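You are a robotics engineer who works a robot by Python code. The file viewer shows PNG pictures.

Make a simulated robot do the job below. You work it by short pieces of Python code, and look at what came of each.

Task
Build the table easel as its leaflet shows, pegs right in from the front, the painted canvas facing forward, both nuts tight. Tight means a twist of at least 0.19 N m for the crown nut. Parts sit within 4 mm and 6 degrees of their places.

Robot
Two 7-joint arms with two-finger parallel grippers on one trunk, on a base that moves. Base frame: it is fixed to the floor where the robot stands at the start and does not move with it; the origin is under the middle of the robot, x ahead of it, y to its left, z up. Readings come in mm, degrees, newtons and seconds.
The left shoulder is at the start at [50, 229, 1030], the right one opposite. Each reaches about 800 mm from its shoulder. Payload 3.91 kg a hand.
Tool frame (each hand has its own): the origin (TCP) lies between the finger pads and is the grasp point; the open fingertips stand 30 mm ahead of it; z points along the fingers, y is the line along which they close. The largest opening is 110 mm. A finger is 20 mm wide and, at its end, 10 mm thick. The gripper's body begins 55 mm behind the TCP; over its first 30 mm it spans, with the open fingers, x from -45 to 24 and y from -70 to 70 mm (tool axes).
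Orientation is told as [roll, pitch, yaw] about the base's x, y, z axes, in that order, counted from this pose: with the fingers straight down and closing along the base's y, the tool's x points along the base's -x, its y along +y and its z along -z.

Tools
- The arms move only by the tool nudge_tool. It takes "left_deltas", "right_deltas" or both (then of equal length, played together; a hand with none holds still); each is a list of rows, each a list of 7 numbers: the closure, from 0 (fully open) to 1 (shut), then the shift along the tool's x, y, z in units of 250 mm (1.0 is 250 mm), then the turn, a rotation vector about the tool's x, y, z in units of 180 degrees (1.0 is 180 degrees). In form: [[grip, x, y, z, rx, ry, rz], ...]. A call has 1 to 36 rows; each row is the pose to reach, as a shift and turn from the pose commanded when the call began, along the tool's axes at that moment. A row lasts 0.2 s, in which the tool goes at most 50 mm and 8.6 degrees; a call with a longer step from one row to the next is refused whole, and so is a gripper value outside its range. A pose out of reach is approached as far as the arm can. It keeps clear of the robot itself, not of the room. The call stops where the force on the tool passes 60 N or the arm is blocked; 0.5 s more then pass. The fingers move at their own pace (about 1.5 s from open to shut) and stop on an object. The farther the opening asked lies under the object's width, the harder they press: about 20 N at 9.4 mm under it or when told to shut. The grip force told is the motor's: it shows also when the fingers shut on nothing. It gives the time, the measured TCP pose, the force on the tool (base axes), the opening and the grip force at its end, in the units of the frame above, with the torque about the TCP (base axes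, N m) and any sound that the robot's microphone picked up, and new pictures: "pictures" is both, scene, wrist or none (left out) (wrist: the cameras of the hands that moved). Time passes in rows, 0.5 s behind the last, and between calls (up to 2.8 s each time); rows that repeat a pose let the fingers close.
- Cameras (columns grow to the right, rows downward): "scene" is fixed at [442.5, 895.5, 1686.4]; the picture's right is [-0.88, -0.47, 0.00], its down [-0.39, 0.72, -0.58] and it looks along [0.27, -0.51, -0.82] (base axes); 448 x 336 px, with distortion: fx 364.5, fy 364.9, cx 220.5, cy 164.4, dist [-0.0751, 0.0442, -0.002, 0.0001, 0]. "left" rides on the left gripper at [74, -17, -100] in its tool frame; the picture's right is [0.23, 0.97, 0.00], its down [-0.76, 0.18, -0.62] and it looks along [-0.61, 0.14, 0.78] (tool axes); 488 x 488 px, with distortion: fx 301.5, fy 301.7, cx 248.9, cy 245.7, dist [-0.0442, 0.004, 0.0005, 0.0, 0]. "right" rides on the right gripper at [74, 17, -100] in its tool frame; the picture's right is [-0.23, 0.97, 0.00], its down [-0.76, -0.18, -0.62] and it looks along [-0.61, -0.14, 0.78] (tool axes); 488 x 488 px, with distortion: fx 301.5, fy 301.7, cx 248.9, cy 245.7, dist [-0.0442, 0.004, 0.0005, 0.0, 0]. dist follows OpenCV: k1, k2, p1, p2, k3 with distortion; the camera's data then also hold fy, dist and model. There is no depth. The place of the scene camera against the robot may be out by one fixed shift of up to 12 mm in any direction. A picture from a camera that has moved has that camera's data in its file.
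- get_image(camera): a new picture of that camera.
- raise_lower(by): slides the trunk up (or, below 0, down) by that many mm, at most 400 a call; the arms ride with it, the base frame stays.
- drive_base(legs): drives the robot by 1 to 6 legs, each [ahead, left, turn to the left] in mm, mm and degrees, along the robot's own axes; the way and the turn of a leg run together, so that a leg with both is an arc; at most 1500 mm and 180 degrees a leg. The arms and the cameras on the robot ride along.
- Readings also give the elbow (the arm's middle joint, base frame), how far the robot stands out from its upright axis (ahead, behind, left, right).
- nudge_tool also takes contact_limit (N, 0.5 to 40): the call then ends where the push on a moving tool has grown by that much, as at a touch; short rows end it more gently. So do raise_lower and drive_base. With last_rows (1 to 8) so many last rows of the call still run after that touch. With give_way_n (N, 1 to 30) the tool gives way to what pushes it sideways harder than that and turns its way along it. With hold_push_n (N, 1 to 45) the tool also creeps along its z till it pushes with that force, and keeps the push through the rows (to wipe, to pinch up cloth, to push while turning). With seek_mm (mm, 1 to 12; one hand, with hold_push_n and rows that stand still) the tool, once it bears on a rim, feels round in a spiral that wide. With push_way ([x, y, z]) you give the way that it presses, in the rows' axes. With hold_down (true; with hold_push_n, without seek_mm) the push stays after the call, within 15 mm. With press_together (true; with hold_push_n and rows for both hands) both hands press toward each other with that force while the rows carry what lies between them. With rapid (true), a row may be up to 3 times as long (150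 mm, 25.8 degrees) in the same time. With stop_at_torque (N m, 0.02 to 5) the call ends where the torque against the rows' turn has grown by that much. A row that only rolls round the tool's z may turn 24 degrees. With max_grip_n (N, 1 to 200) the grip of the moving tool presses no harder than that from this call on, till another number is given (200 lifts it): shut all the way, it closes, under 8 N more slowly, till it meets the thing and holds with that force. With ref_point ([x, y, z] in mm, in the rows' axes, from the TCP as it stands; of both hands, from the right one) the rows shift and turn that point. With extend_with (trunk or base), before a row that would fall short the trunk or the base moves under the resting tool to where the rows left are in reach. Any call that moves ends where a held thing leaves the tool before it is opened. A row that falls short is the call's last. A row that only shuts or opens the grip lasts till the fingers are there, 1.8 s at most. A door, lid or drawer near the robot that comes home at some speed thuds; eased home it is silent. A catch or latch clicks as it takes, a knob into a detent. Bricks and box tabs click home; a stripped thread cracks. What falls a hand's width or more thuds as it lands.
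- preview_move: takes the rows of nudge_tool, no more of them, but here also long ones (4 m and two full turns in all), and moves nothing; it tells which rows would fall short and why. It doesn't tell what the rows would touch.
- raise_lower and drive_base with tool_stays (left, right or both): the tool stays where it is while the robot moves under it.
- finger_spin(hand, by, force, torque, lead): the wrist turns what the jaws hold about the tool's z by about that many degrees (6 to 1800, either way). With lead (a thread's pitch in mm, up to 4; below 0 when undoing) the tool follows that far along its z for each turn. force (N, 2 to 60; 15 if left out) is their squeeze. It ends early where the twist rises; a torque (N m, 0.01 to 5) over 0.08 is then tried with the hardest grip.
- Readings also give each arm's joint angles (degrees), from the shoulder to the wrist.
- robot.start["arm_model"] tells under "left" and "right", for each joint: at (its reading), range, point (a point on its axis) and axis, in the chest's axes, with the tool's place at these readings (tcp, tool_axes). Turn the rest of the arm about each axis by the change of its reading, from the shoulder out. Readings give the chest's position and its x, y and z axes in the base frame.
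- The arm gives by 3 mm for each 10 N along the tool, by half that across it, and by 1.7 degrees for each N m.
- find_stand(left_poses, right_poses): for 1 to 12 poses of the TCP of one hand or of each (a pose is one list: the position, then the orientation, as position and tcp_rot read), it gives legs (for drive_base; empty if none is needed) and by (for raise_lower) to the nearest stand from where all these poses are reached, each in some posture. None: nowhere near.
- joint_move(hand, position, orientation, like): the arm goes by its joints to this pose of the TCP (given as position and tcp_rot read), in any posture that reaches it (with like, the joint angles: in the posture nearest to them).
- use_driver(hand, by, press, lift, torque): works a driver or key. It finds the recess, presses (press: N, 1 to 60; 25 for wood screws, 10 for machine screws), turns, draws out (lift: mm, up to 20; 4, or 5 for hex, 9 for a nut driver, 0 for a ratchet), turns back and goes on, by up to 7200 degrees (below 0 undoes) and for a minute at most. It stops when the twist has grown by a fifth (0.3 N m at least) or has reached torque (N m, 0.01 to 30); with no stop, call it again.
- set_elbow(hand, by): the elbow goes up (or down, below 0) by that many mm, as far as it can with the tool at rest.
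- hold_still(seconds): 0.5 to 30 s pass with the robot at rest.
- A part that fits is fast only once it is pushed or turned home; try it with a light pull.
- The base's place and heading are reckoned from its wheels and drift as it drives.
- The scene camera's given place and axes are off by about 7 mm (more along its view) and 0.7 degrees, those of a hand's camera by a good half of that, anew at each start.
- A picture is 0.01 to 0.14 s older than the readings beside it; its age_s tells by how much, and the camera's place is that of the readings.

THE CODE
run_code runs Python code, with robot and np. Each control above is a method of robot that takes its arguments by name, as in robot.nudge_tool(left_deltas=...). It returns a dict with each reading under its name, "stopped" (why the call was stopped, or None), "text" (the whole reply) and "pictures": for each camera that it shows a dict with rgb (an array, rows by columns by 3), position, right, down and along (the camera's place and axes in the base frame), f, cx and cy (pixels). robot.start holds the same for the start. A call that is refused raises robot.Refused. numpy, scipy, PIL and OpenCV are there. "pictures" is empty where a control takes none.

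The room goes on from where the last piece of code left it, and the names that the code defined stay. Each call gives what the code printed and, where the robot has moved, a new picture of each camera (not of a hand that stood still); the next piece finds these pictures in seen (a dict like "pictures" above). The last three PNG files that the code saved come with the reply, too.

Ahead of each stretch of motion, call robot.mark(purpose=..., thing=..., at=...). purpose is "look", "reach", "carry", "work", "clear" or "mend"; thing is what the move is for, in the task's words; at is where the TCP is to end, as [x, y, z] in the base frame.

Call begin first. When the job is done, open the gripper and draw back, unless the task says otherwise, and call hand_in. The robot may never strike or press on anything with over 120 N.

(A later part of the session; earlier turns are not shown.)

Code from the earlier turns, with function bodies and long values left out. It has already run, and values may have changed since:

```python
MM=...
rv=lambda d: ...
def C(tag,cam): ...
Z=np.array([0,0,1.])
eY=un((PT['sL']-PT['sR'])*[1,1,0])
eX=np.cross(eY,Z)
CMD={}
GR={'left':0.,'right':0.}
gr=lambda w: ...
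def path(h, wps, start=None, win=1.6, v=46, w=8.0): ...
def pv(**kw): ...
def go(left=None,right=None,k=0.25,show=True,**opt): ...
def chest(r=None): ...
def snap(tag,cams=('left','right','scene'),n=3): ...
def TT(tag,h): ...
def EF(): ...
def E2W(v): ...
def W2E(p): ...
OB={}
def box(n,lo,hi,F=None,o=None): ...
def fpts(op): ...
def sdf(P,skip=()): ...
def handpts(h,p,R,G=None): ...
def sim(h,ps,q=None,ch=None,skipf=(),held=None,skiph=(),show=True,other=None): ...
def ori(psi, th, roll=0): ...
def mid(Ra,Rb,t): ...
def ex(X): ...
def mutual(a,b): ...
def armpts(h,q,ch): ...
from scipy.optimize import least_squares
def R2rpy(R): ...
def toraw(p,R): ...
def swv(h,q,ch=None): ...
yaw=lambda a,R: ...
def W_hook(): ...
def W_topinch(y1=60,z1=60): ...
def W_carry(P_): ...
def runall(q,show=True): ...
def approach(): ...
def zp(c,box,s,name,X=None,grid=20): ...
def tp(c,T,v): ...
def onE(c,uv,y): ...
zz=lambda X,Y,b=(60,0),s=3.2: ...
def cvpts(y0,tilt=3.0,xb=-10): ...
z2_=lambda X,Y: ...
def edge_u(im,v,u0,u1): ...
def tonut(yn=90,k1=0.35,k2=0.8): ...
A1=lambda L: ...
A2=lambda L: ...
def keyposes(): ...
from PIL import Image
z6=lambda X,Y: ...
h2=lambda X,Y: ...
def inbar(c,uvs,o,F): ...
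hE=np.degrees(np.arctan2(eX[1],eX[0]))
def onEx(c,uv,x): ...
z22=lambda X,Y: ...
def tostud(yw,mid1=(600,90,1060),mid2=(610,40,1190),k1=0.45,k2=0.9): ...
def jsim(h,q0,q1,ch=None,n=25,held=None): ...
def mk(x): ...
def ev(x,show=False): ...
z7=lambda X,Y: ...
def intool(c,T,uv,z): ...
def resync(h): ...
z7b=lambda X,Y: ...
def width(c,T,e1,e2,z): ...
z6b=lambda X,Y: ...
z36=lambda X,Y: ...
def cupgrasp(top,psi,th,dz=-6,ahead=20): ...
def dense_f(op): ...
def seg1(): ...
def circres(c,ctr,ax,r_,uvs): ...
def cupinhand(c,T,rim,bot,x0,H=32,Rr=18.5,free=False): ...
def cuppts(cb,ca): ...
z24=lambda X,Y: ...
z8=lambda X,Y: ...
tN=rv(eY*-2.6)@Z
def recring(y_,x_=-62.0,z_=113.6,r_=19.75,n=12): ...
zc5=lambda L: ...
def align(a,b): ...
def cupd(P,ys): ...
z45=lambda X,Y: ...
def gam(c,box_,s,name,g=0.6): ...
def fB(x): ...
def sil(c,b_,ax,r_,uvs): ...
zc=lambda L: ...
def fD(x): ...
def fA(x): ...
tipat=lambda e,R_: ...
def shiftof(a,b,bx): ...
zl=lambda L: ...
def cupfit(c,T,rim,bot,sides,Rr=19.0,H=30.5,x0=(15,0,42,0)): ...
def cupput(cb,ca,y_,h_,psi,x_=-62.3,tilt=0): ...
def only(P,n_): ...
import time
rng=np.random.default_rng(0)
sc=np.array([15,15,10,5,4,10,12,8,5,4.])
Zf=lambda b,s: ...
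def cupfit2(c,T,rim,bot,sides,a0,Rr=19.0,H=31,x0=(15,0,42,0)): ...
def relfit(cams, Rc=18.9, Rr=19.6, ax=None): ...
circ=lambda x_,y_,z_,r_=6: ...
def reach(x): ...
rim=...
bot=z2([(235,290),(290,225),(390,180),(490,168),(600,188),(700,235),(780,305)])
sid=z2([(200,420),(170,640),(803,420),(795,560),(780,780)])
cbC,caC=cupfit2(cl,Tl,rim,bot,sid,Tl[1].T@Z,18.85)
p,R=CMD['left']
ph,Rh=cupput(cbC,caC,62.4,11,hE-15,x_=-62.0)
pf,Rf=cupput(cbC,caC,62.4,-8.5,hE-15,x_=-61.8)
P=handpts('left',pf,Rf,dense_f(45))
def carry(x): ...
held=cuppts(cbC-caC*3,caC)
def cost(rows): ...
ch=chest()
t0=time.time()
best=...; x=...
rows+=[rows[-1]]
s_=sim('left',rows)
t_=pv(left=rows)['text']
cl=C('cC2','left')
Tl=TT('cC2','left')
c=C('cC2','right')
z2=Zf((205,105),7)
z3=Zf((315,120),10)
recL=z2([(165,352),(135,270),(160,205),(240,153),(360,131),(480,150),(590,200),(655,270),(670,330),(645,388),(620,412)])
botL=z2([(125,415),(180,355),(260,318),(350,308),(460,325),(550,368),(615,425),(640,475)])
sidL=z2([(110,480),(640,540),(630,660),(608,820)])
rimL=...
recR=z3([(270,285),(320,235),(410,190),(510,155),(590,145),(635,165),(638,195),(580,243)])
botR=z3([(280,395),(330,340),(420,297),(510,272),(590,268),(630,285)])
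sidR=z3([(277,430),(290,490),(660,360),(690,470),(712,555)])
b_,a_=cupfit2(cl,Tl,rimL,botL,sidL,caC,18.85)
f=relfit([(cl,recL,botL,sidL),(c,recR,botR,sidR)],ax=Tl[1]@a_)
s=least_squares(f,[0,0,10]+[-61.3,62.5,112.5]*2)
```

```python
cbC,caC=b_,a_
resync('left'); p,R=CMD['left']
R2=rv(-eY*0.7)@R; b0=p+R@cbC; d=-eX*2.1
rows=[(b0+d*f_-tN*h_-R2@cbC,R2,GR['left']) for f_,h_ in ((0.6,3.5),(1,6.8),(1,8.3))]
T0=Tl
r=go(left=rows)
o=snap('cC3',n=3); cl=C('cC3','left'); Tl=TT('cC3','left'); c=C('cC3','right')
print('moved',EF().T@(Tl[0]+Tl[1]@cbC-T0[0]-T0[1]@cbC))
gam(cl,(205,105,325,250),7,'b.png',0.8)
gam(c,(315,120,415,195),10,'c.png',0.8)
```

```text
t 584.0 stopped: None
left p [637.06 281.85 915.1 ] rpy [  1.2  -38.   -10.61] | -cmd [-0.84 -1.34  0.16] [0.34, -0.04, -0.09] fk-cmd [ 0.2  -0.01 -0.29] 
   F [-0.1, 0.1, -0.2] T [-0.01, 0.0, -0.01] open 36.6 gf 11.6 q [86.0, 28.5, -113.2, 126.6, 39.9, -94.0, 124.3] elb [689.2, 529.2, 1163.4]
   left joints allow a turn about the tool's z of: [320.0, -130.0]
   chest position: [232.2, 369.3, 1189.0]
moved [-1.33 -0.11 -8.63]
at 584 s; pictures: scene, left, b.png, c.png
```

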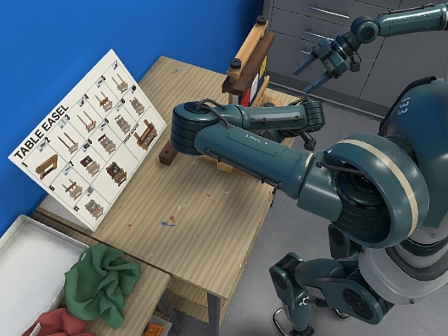

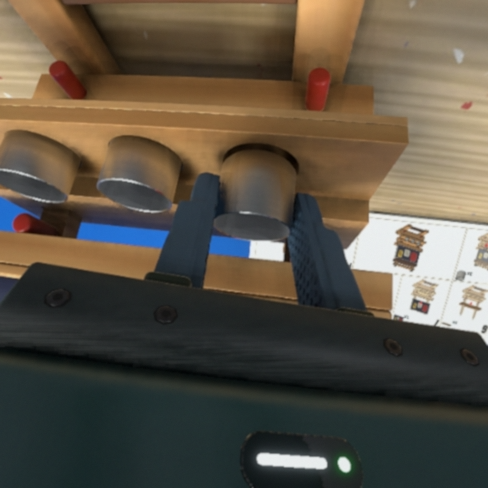

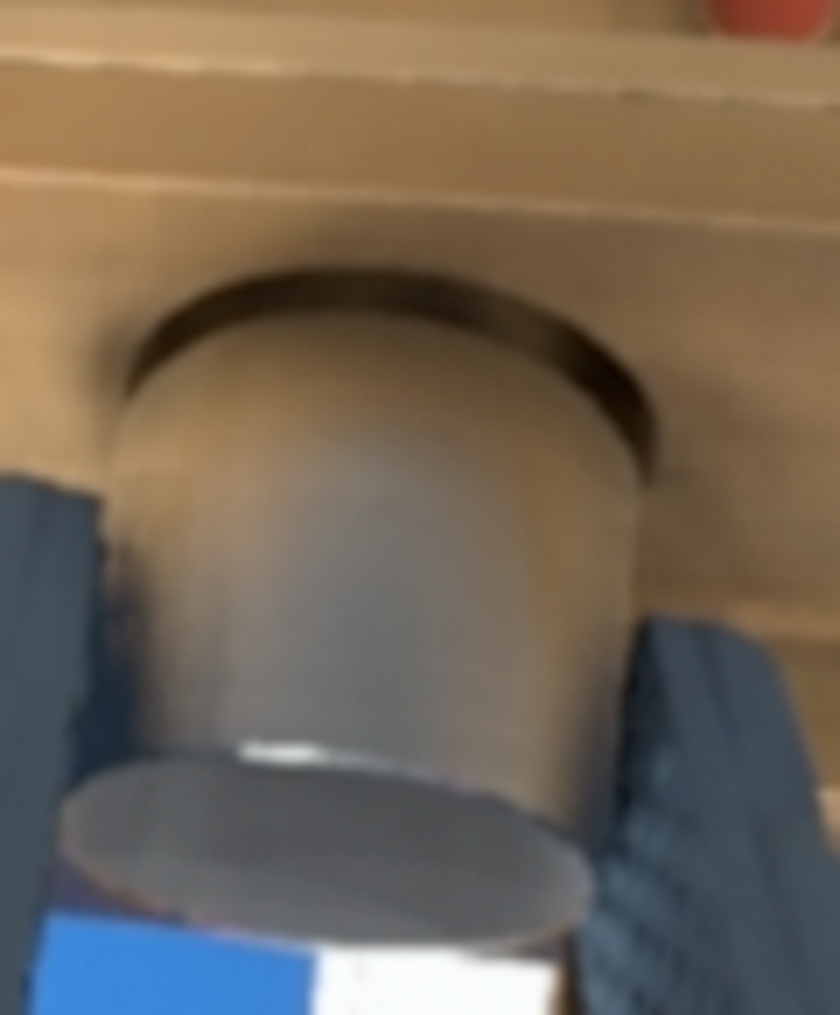

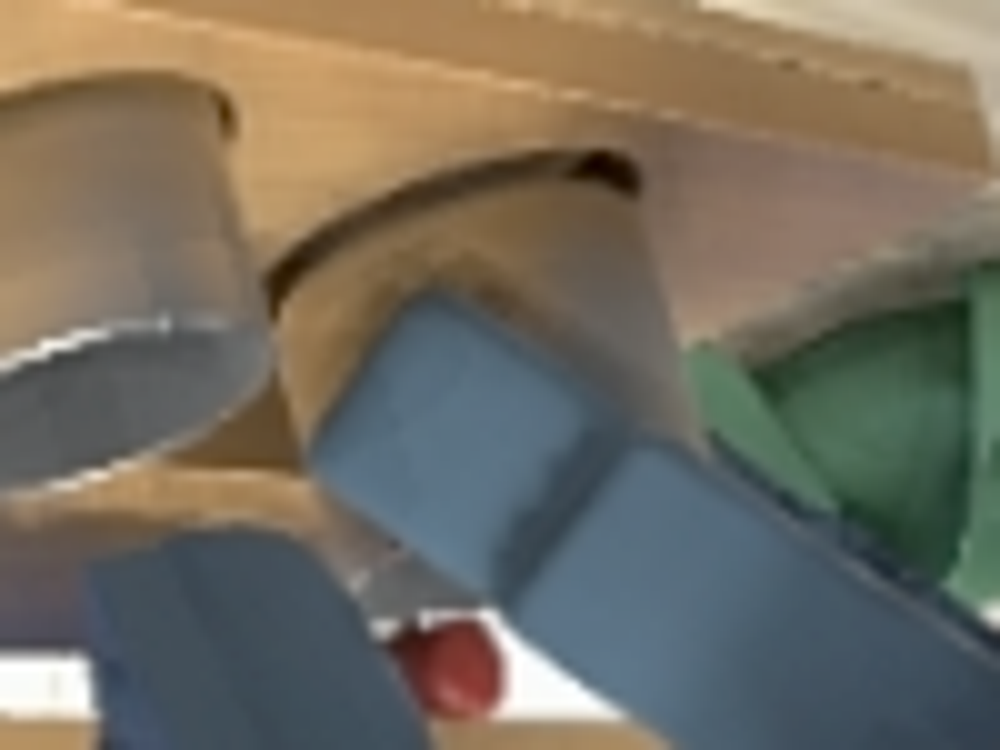

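```python
recL=z2([(120,395),(150,335),(230,285),(350,265),(460,280),(560,320),(630,380),(658,430),(650,480)])
botR=z3([(277,305),(330,255),(420,207),(510,182),(590,181),(630,197)])
sidR=z3([(280,360),(303,460),(660,270),(682,360),(705,450)])
f=relfit([(cl,recL,botL,sidL),(c,recR,botR,sidR)],ax=Tl[1]@caC)
s=least_squares(f,[0,0,2]+[-61.3,62.5,112.5]*2); print(s.x,s.fun.round(1)); print(Tl[1]@caC,tN)
P=handpts('left',Tl[0]-tN*11.5,Tl[1],dense_f(37)); print(min((p_[:3]-E2W((-62,62,112.8)))@tN-p_[3] for p_ in P))
```

```text
[  0.21  -0.19   2.63 -62.61  62.77 113.3  -61.25  62.99 112.23] [ 0.2 -0.6 -0.1  0.5  0.3 -0.  -0.5  0.  -0.   0.3 -0.9  0.2  0.7  0.6 -0.4 -0.8 -0.1  0.5  0.5  0.8 -0.1  0.5 -0.6 -0.4 -0.5  0.1  0.4 -0.1 -0.1
 -0.7 -0.1 -0.   0.3  0.3 -0.2 -0.4  0.   0.2  0.3  0.1 -0.  -0.2]
[-0.05 -0.01  1.  ] [-0.05 -0.    1.  ]
0.9040222988707142
at 584 s; pictures: none, as the robot has not moved
```

```python
resync('left'); p,R=CMD['left']
d=eY*0.3-eX*0.25
rows=[(p+d-tN*h_,R,GR['left']) for h_ in (1.2,2.8,4.6,6.6,8.6,10.2,11.3,12.3)]
T0=Tl
r=go(left=rows,contact_limit=3)
o=snap('cC4',n=3); cl=C('cC4','left'); Tl=TT('cC4','left'); c=C('cC4','right')
print('moved',EF().T@(Tl[0]+Tl[1]@cbC-T0[0]-T0[1]@cbC))
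gam(cl,(205,105,325,250),7,'b.png',0.8)
gam(c,(230,105,410,195),6,'c.png',0.8)
```

```text
t 585.8 stopped: None
left p [637.98 283.04 904.  ] rpy [  1.1  -38.   -10.61] | -cmd [0.12 0.2  1.41] [-0.04, -0.0, -0.07] fk-cmd [0.1  0.99 1.02] 
   F [0.3, 0.4, 0.7] T [0.02, -0.0, -0.01] open 36.6 gf 11.6 q [84.6, 28.3, -114.1, 125.7, 38.2, -93.4, 124.7] elb [689.9, 526.2, 1156.3]
   left joints allow a turn about the tool's z of: [320.0, -130.0]
   chest position: [232.2, 369.3, 1189.1]
moved [ -0.11   0.79 -11.12]
at 586 s; pictures: scene, left, b.png, c.png
```

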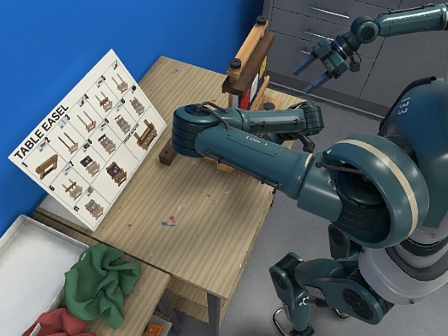

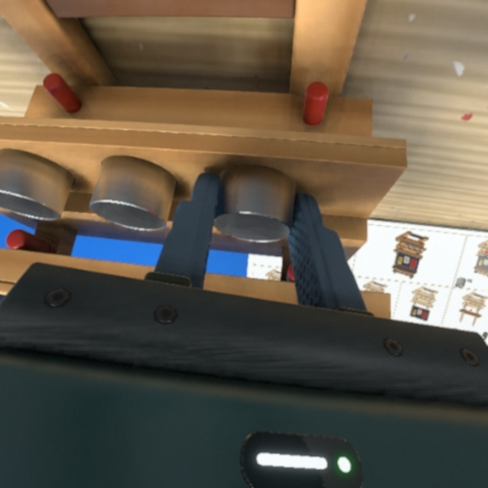

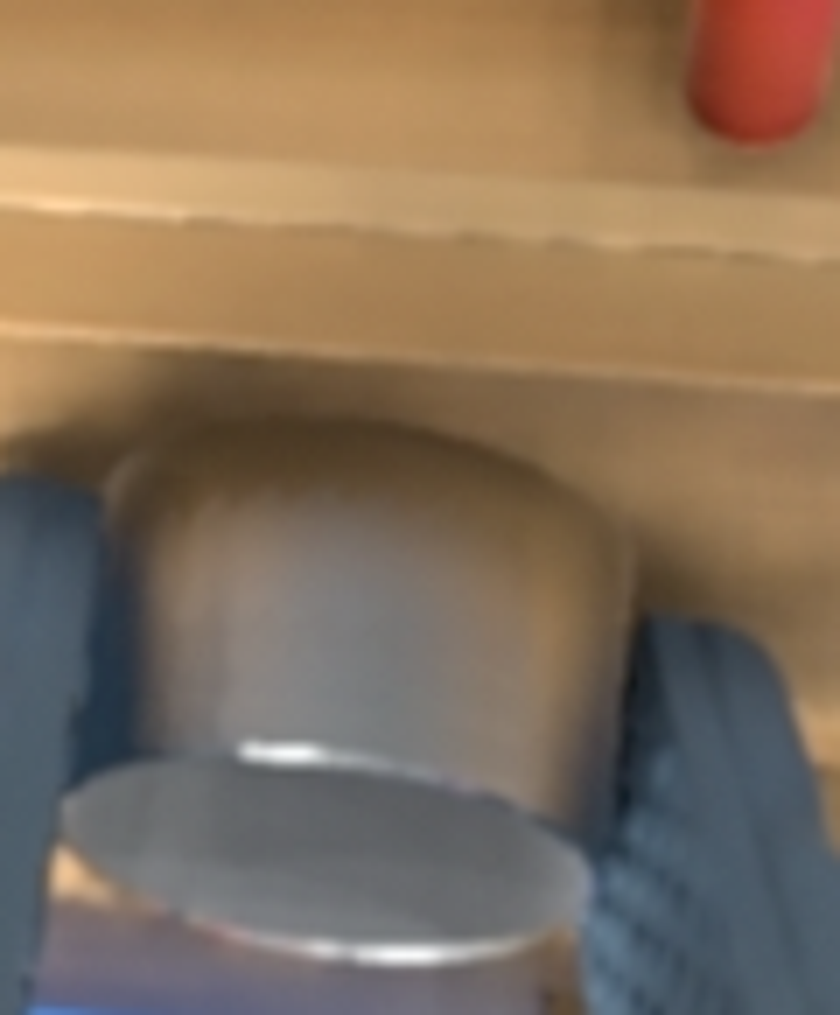

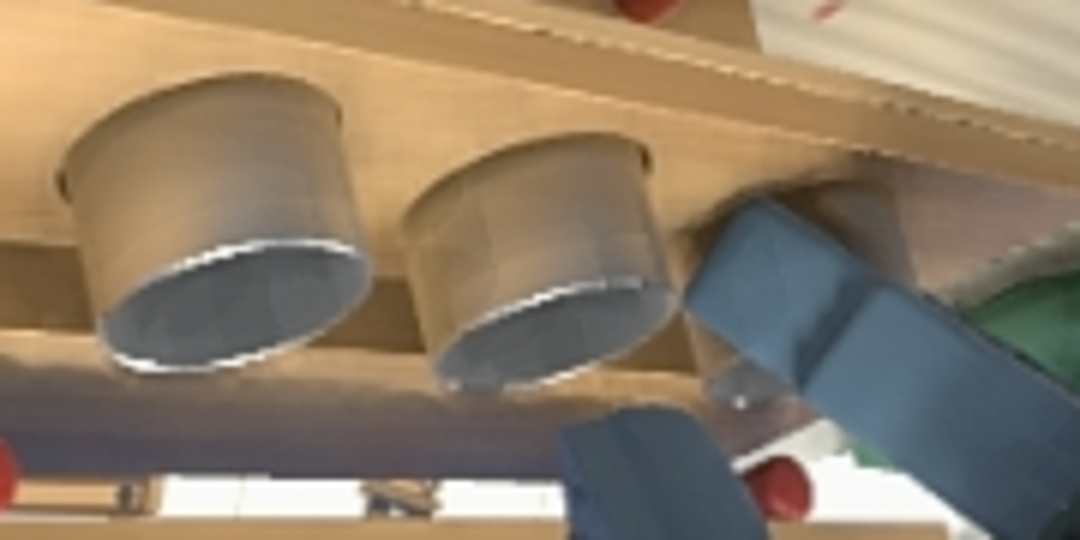

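```python
box('cupCon',(-81,43,104),(-43,82,136))
resync('left'); resync('right'); p,R=CMD['left']; ch=chest()
p1=p-R[:,2]*32+tN*6
for e,psi,th in [((-150,120,235),-10,15),((-165,100,240),-10,15),((-160,140,250),-15,10),((-170,80,250),-15,15),((-150,90,240),-15,25)]:
    rowsL=[(p,R,gr(44))]*3+path('left',[(p1,R,gr(45),0.35),(p1-R[:,2]*15+Z*10,R,gr(48),0.5),(E2W(e),ori(psi,th),0.0,0.55)],start=(p,R,gr(44)))
    s_=sim('left',rowsL,skipf=('cupCon','trayShelf'))
    print('    end',sdf(handpts('left',*rowsL[-1][:2]))[:2],sdf(handpts('left',*rowsL[-1][:2],fpts(110)))[:2],sdf(armpts('left',s_['q'],ch))[:2],pv(left=rowsL)['text'][:0])
pr,Rr_=CMD['right']
rowsR=path('right',[(pr-Rr_[:,2]*45,Rr_,0.0,0.2)])
s_=sim('right',rowsR); print(sdf(handpts('right',*rowsR[-1][:2],fpts(110)))[:2])
```

```text
left 14 rows err 0.0 margin 4 (j4 row 13) arm (63.4, 'darkOn', 16, 0) hand (42.2, 'canvas', 141, 0) fing (7.4, 'trayBar', 10, 0) held None qend [91, 38, -94, 140, 75, -95, 120]
14 rows: every row is in reach
    end (84.3, 'darkOn') (92.1, 'ledgeOn') (118.0, 'darkOn') 
left 14 rows err 0.0 margin 7 (j4 row 13) arm (63.4, 'darkOn', 16, 0) hand (42.2, 'canvas', 141, 0) fing (7.4, 'trayBar', 10, 0) held None qend [90, 32, -92, 137, 77, -97, 123]
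14 rows: every row is in reach
    end (96.8, 'darkOn') (102.5, 'ledgeOn') (106.1, 'crownOn') 
left 15 rows err 2.6 margin 2 (j4 row 12) arm (63.4, 'darkOn', 16, 0) hand (42.2, 'canvas', 141, 0) fing (7.4, 'trayBar', 10, 0) held None qend [92, 42, -90, 142, 83, -94, 113]
15 rows: every row is in reach
    end (90.3, 'darkOn') (110.8, 'ledgeOn') (133.0, 'nutL') 
left 14 rows err 0.0 margin 9 (j4 row 10) arm (63.4, 'darkOn', 16, 0) hand (42.2, 'canvas', 141, 0) fing (7.4, 'trayBar', 10, 0) held None qend [92, 29, -90, 134, 78, -97, 119]
14 rows: every row is in reach
    end (100.0, 'darkOn') (102.3, 'canvas') (97.0, 'nutL') 
left 12 rows err 0.0 margin 5 (j4 row 11) arm (63.4, 'darkOn', 16, 0) hand (42.2, 'canvas', 141, 0) fing (7.4, 'trayBar', 10, 0) held None qend [92, 30, -96, 139, 66, -99, 122]
12 rows: every row is in reach
    end (91.6, 'darkOn') (80.4, 'canvas') (105.8, 'crownOn') 
right 7 rows err 0.0 margin 31 (j4 row 6) arm (237.1, 'darkOn', 6, 0) hand (120.2, 'darkOn', 135, 0) fing (66.5, 'ledgeOn', 1, 0) held None qend [87, 60, -96, 113, 108, -39, -33]
(105.1, 'lip')
at 586 s; pictures: scene
```

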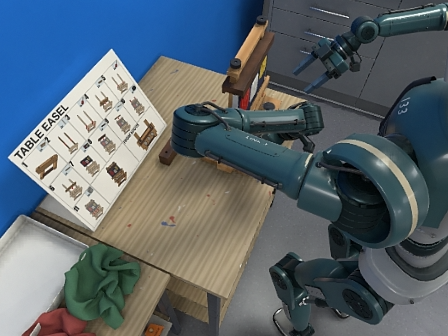

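```python
pe,Re=E2W((-168,98,242)),ori(-12,17)
rowsL=[(p,R,gr(44))]*3+path('left',[(p1,R,gr(45),0.35),(p1-R[:,2]*15+Z*10,R,gr(47),0.5),(pe,Re,0.0,0.5)],start=(p,R,gr(44)))
rowsL+=[rowsL[-1]]
rowsR=path('right',[(pr-Rr_[:,2]*45,Rr_,0.0,0.1)])
s_=sim('left',rowsL,skipf=('cupCon','trayShelf')); print(mutual(rowsL,rowsR))
print([cupd(handpts('left',r_[0],r_[1],dense_f(110*(1-r_[2]))),[0.5,62.5]) for r_ in rowsL])
t_=pv(left=rowsL,right=rowsR)['text']; assert 'every row' in t_ and s_['err']<1
robot.mark(purpose='clear',thing='cup',at=toraw(pe,Re)[0])
r=go(left=rowsL,right=rowsR)
o=snap('fin',n=4); cl=C('fin','left'); c=C('fin','right'); cs=C('fin','scene')
Image.fromarray(cl['rgb'][::-1,::-1][150:488]).resize((1464,1014),Image.BICUBIC).save('a.png')
Image.fromarray(c['rgb'][::-1,::-1][130:488]).resize((1464,1074),Image.BICUBIC).save('b.png')
Image.fromarray(cs['rgb']).resize((1344,1008),Image.BICUBIC).save('c.png')
```

```text
left 15 rows err 0.0 margin 6 (j4 row 13) arm (63.4, 'darkOn', 16, 0) hand (42.2, 'canvas', 141, 0) fing (7.4, 'trayBar', 10, 0) held None qend [91, 31, -92, 138, 75, -98, 124]
114.0
[np.float64(2.6), np.float64(2.6), np.float64(2.6), np.float64(2.7), np.float64(3.2), np.float64(11.1), np.float64(27.6), np.float64(45.1), np.float64(59.3), np.float64(72.5), np.float64(86.4), np.float64(101.1), np.float64(112.4), np.float64(116.4), np.float64(116.4)]
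15 rows: every row is in reach
t 588.9 stopped: None
left p [ 544.21  304.84 1000.8 ] rpy [ -0.1  -17.1  -11.61] | -cmd [-1.3 -1.  -1.1] [-0.11, -0.08, 0.36] fk-cmd [-1.49 -1.28 -0.87] 
   F [0.0, 1.0, -0.4] T [0.0, 0.03, 0.01] open 109.7 gf 0.1 q [90.4, 30.5, -92.5, 138.3, 74.4, -97.9, 124.2] elb [693.1, 536.8, 1195.4]
right p [ 567.25   43.84 1005.9 ] rpy [ -0.4  -47.1   45.29] | -cmd [-0.87  0.26 -0.14] [0.02, 0.03, -0.15] fk-cmd [-0.54 -0.83 -0.63] 
   F [-0.6, -0.1, -0.4] T [-0.02, -0.01, 0.01] open 108.3 gf 0.1 q [86.0, 59.5, -95.9, 112.9, 107.4, -39.0, -32.3] elb [190.2, -163.7, 1179.3]
   left joints allow a turn about the tool's z of: [300.0, -50.0]
   right joints allow a turn about the tool's z of: [240.0, -140.0]
   chest position: [231.6, 368.1, 1191.5]
at 589 s; pictures: scene, right, left, a.png, b.png, c.png
```

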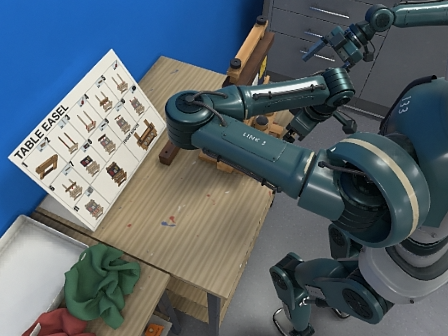

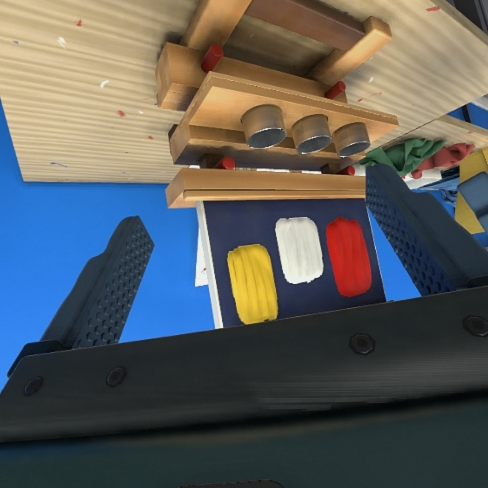

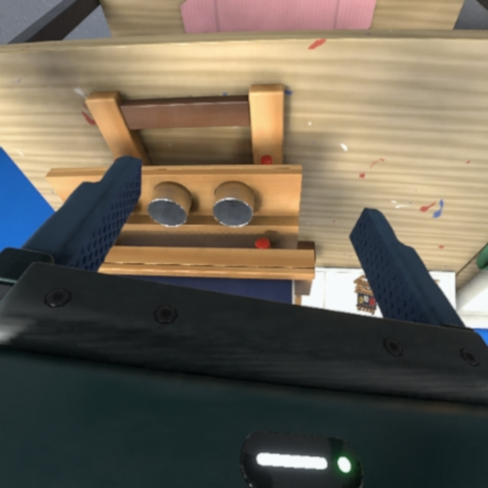

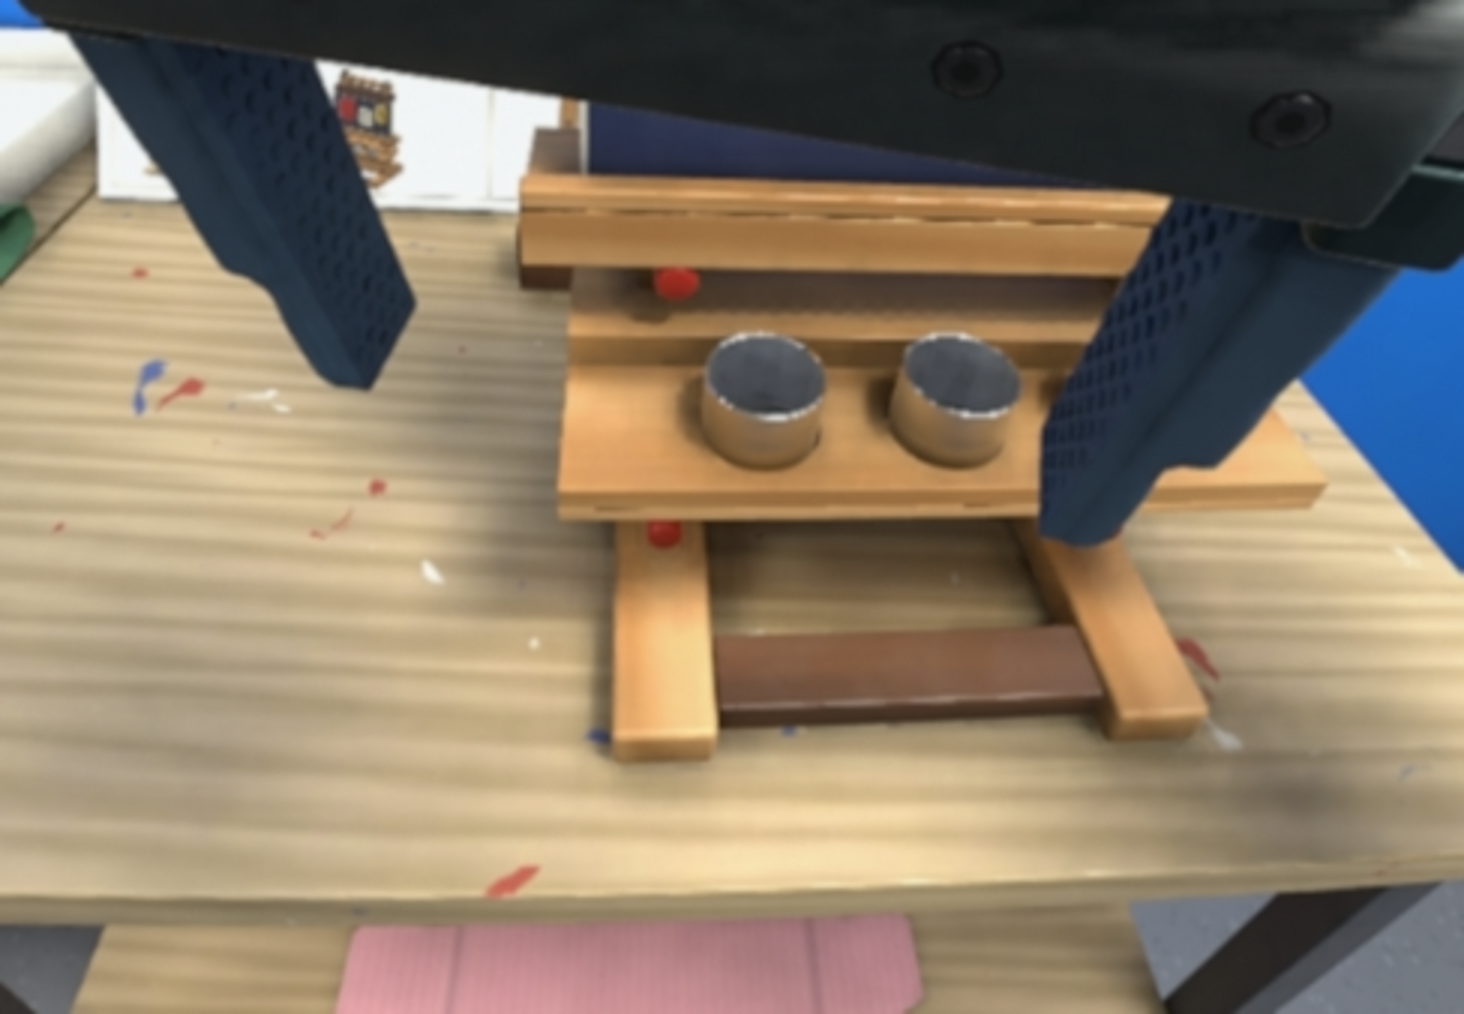

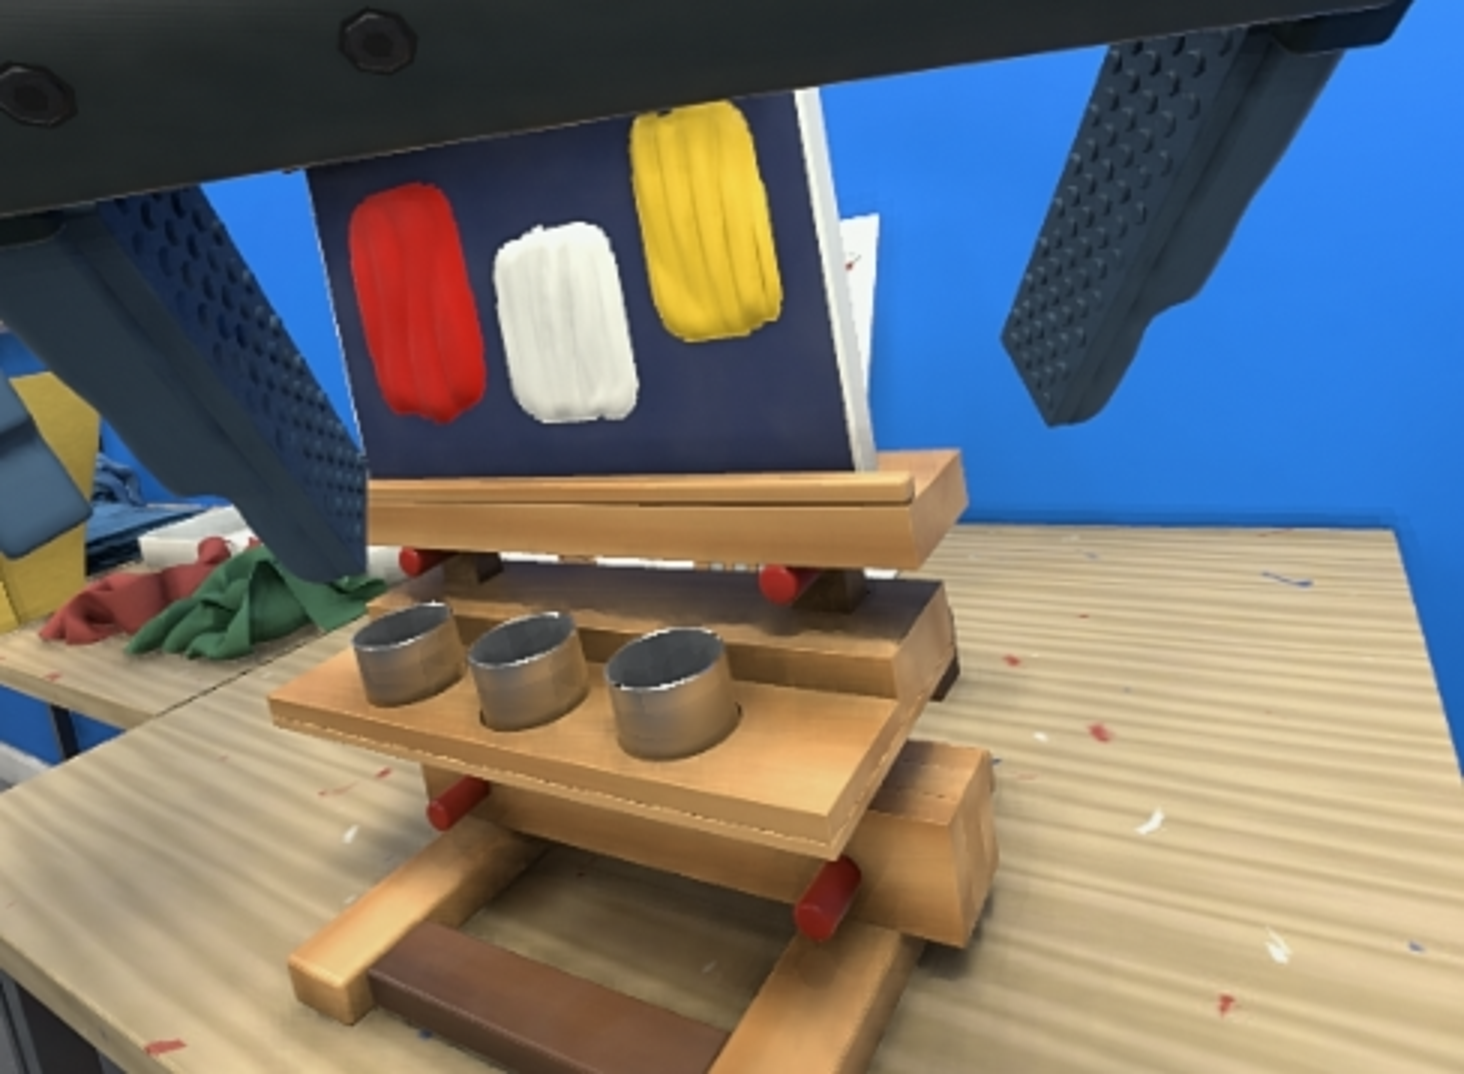

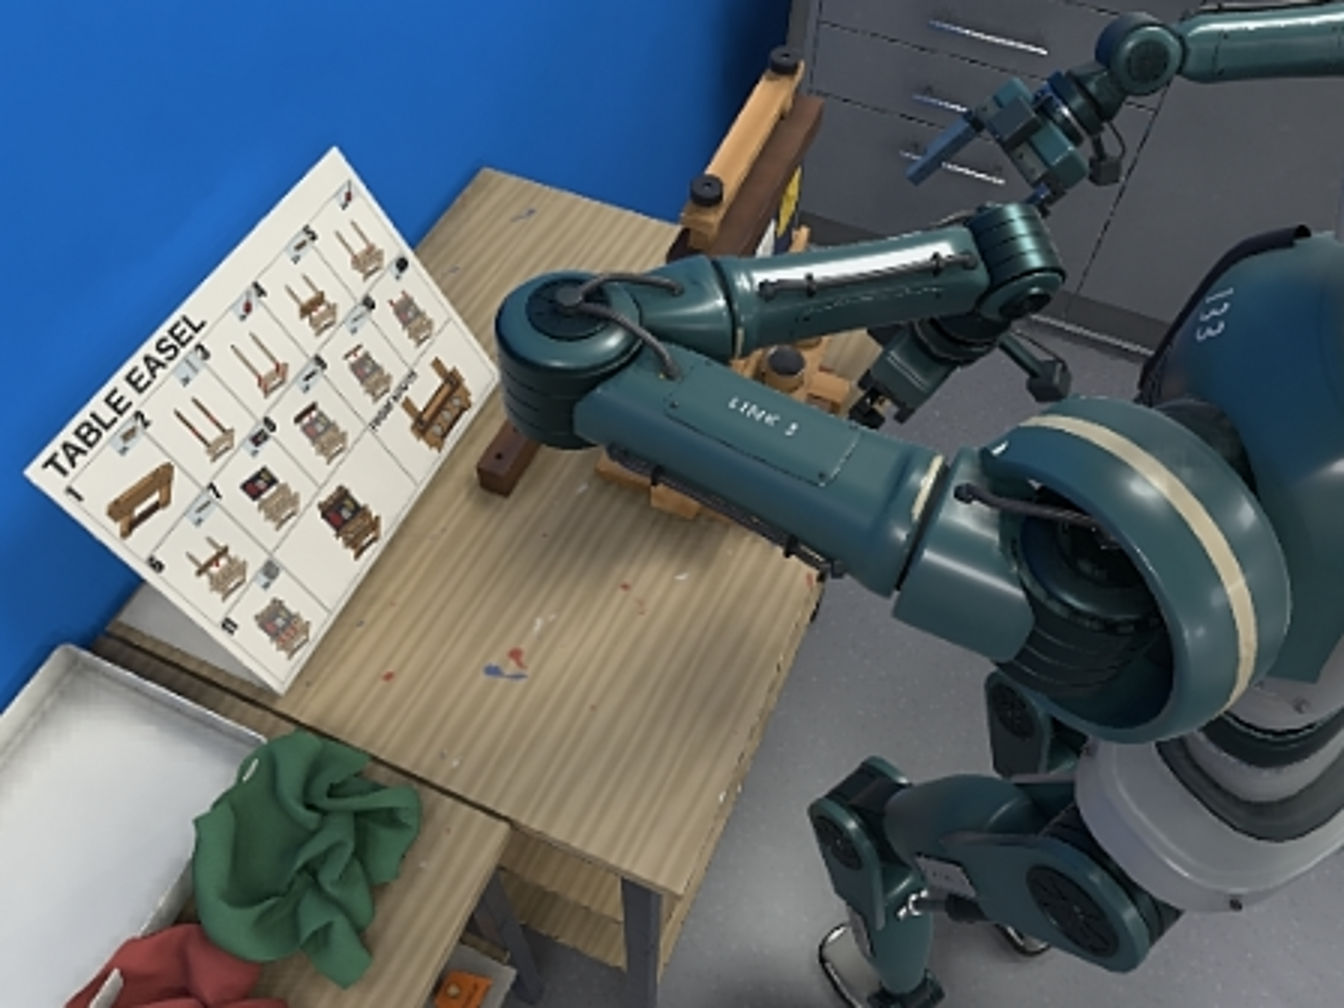

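```python
pts=[]
for y_ in (-61.5,0.5,62.5): pts+=recring(y_,-63.3,135.0,19,10)
for y_ in (-89.5,90): pts+=circ(-35.1,y_,148,6.5)
zp(c,(200,90,390,190),7,'a.png',pts)
zp(cl,(135,140,320,270),7,'b.png',pts)
for nm,bx in dict(nutL=(226,55,243,72),nutR=(253,12,270,28),rack=(158,150,174,166),leaf=(20,110,110,200)).items(): print(nm,shiftof(C('cA2','scene'),cs,bx))
```

```text
nutL [0.69 0.28]
nutR [0.67 0.09]
Traceback (most recent call last):
  File "code253", line 6, in <module>
    for nm,bx in dict(nutL=(226,55,243,72),nutR=(253,12,270,28),rack=(158,150,174,166),leaf=(20,110,110,200)).items(): print(nm,shiftof(C('cA2','scene'),cs,bx))
                                                                                                                                ~~~~~~~^^^^^^^^^^^^^^^^^^^^^^^^
  File "code225", line 6, in shiftof
    cc,W=cv2.findTransformECC(A,B,W,cv2.MOTION_TRANSLATION,(3,100,1e-6),m,1); return W[:,2].round(2)
         ~~~~~~~~~~~~~~~~~~~~^^^^^^^^^^^^^^^^^^^^^^^^^^^^^^^^^^^^^^^^^^^^^^^
cv2.error: OpenCV(4.12.0) /io/opencv/modules/video/src/ecc.cpp:589: error: (-7:Iterations do not converge) The algorithm stopped before its convergence. The correlation is going to be minimized. Images may be uncorrelated or non-overlapped in function 'findTransformECC'
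at 589 s; pictures: a.png, b.png
```

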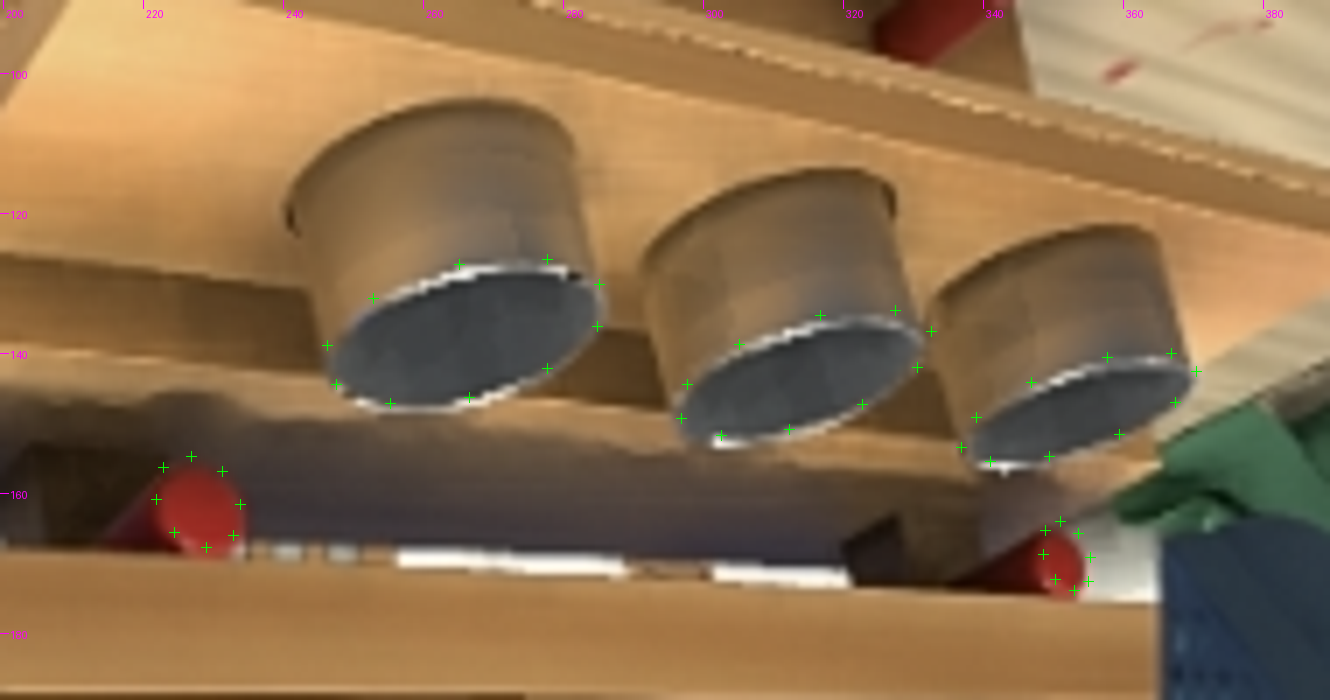

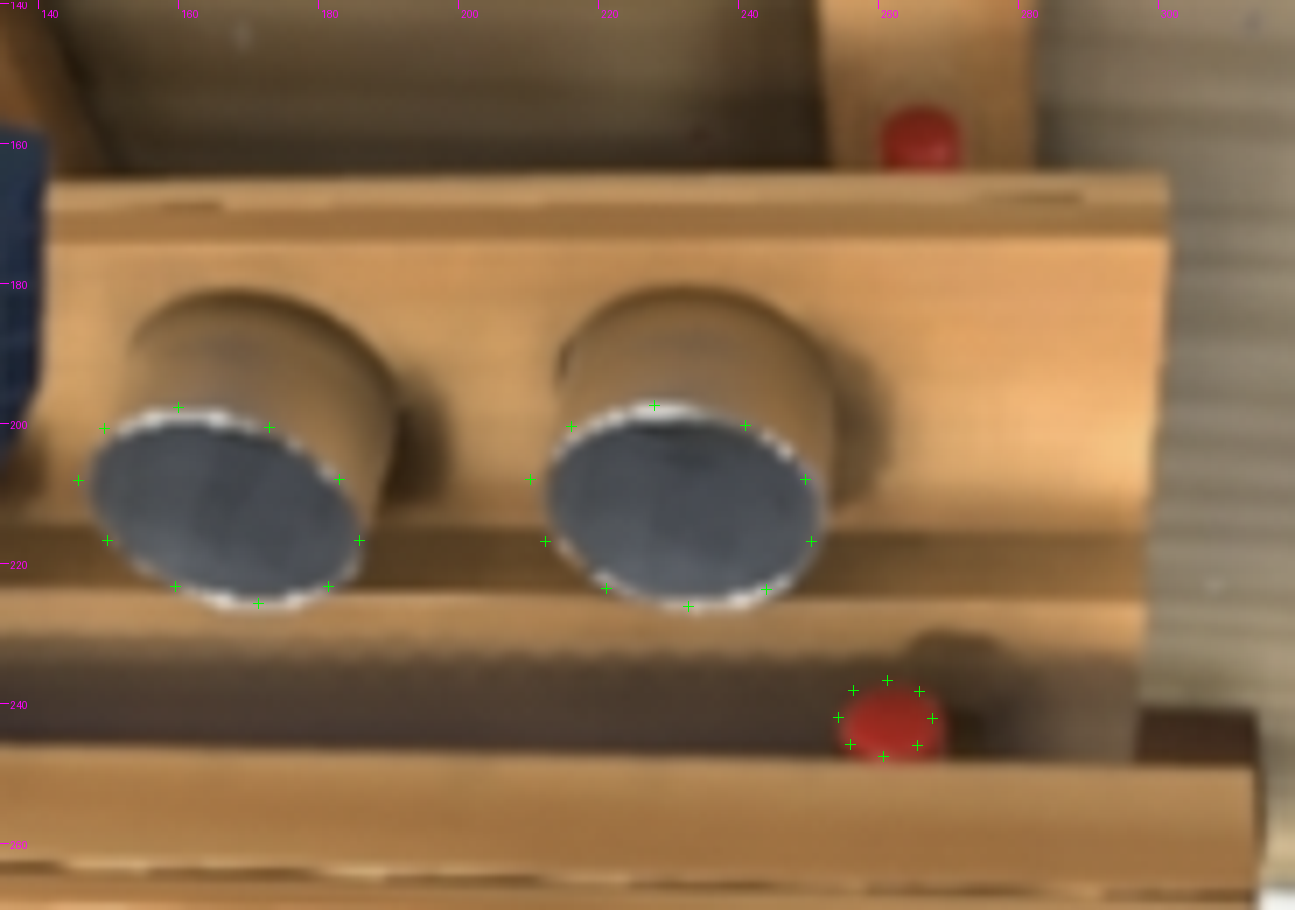

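```python
for t_ in ('pB1','pL1','cB2','cB5','cC1','cC4','fin'):
    print(t_,[shiftof(C('cA2','scene'),C(t_,'scene'),bx) for bx in ((226,55,243,72),(253,12,270,28))])
print('leaf',shiftof(C('cA2','scene'),cs,(20,110,100,200)))
zp(cs,(205,5,290,100),10,'a.png',[E2W((0,y_,397)) for y_ in (90,-90)]+[E2W((-4,y_,397)) for y_ in (90,-90)])
zp(C('cC1','scene'),(190,5,310,190),6,'b.png',[E2W(e) for e in [(0,90,397),(0,-90,397),(-35,119,343),(-35,-119,343),(-36,139,184),(-91,130,111)]])
```

```text
pB1 [array([0.71, 0.26], dtype=float32), array([0.67, 0.08], dtype=float32)]
pL1 [array([-0.68, -0.23], dtype=float32), array([-0.65, -0.18], dtype=float32)]
cB2 [array([0.39, 0.19], dtype=float32), array([0.35, 0.02], dtype=float32)]
cB5 [array([0.69, 0.27], dtype=float32), array([0.66, 0.09], dtype=float32)]
cC1 [array([0.72, 0.28], dtype=float32), array([0.63, 0.08], dtype=float32)]
cC4 [array([0.7 , 0.26], dtype=float32), array([0.65, 0.09], dtype=float32)]
fin [array([0.69, 0.28], dtype=float32), array([0.67, 0.09], dtype=float32)]
leaf [0. 0.]
at 589 s; pictures: a.png, b.png
```

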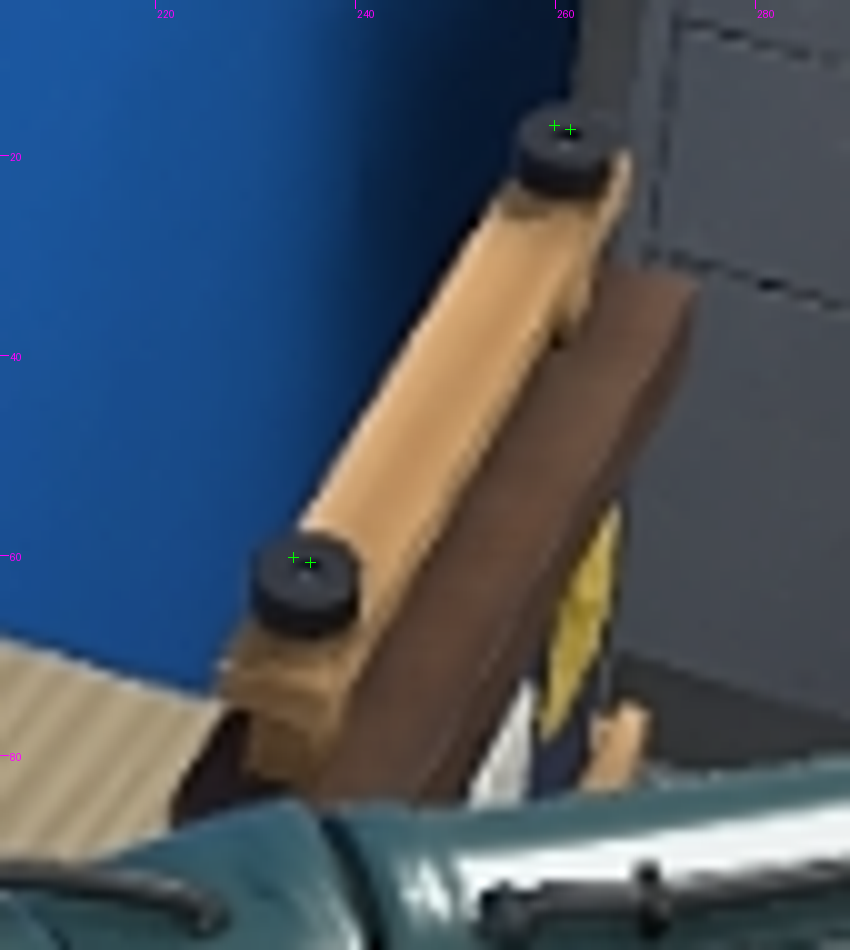

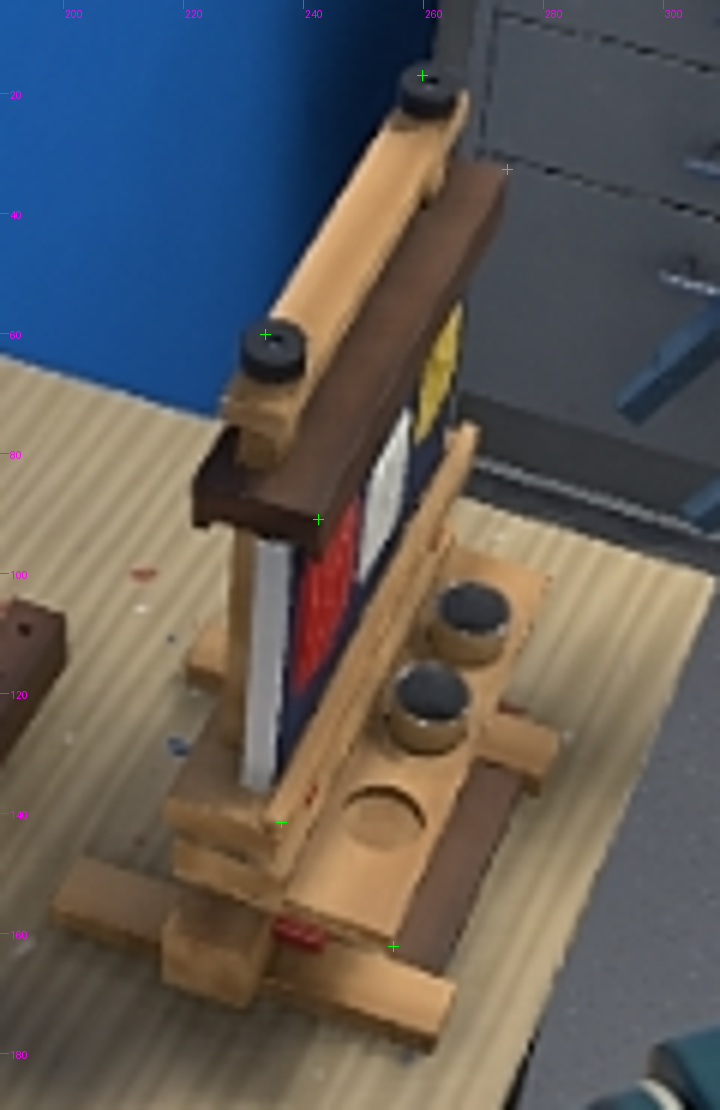

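Request:
hand_in()

```text
Handed in.
```

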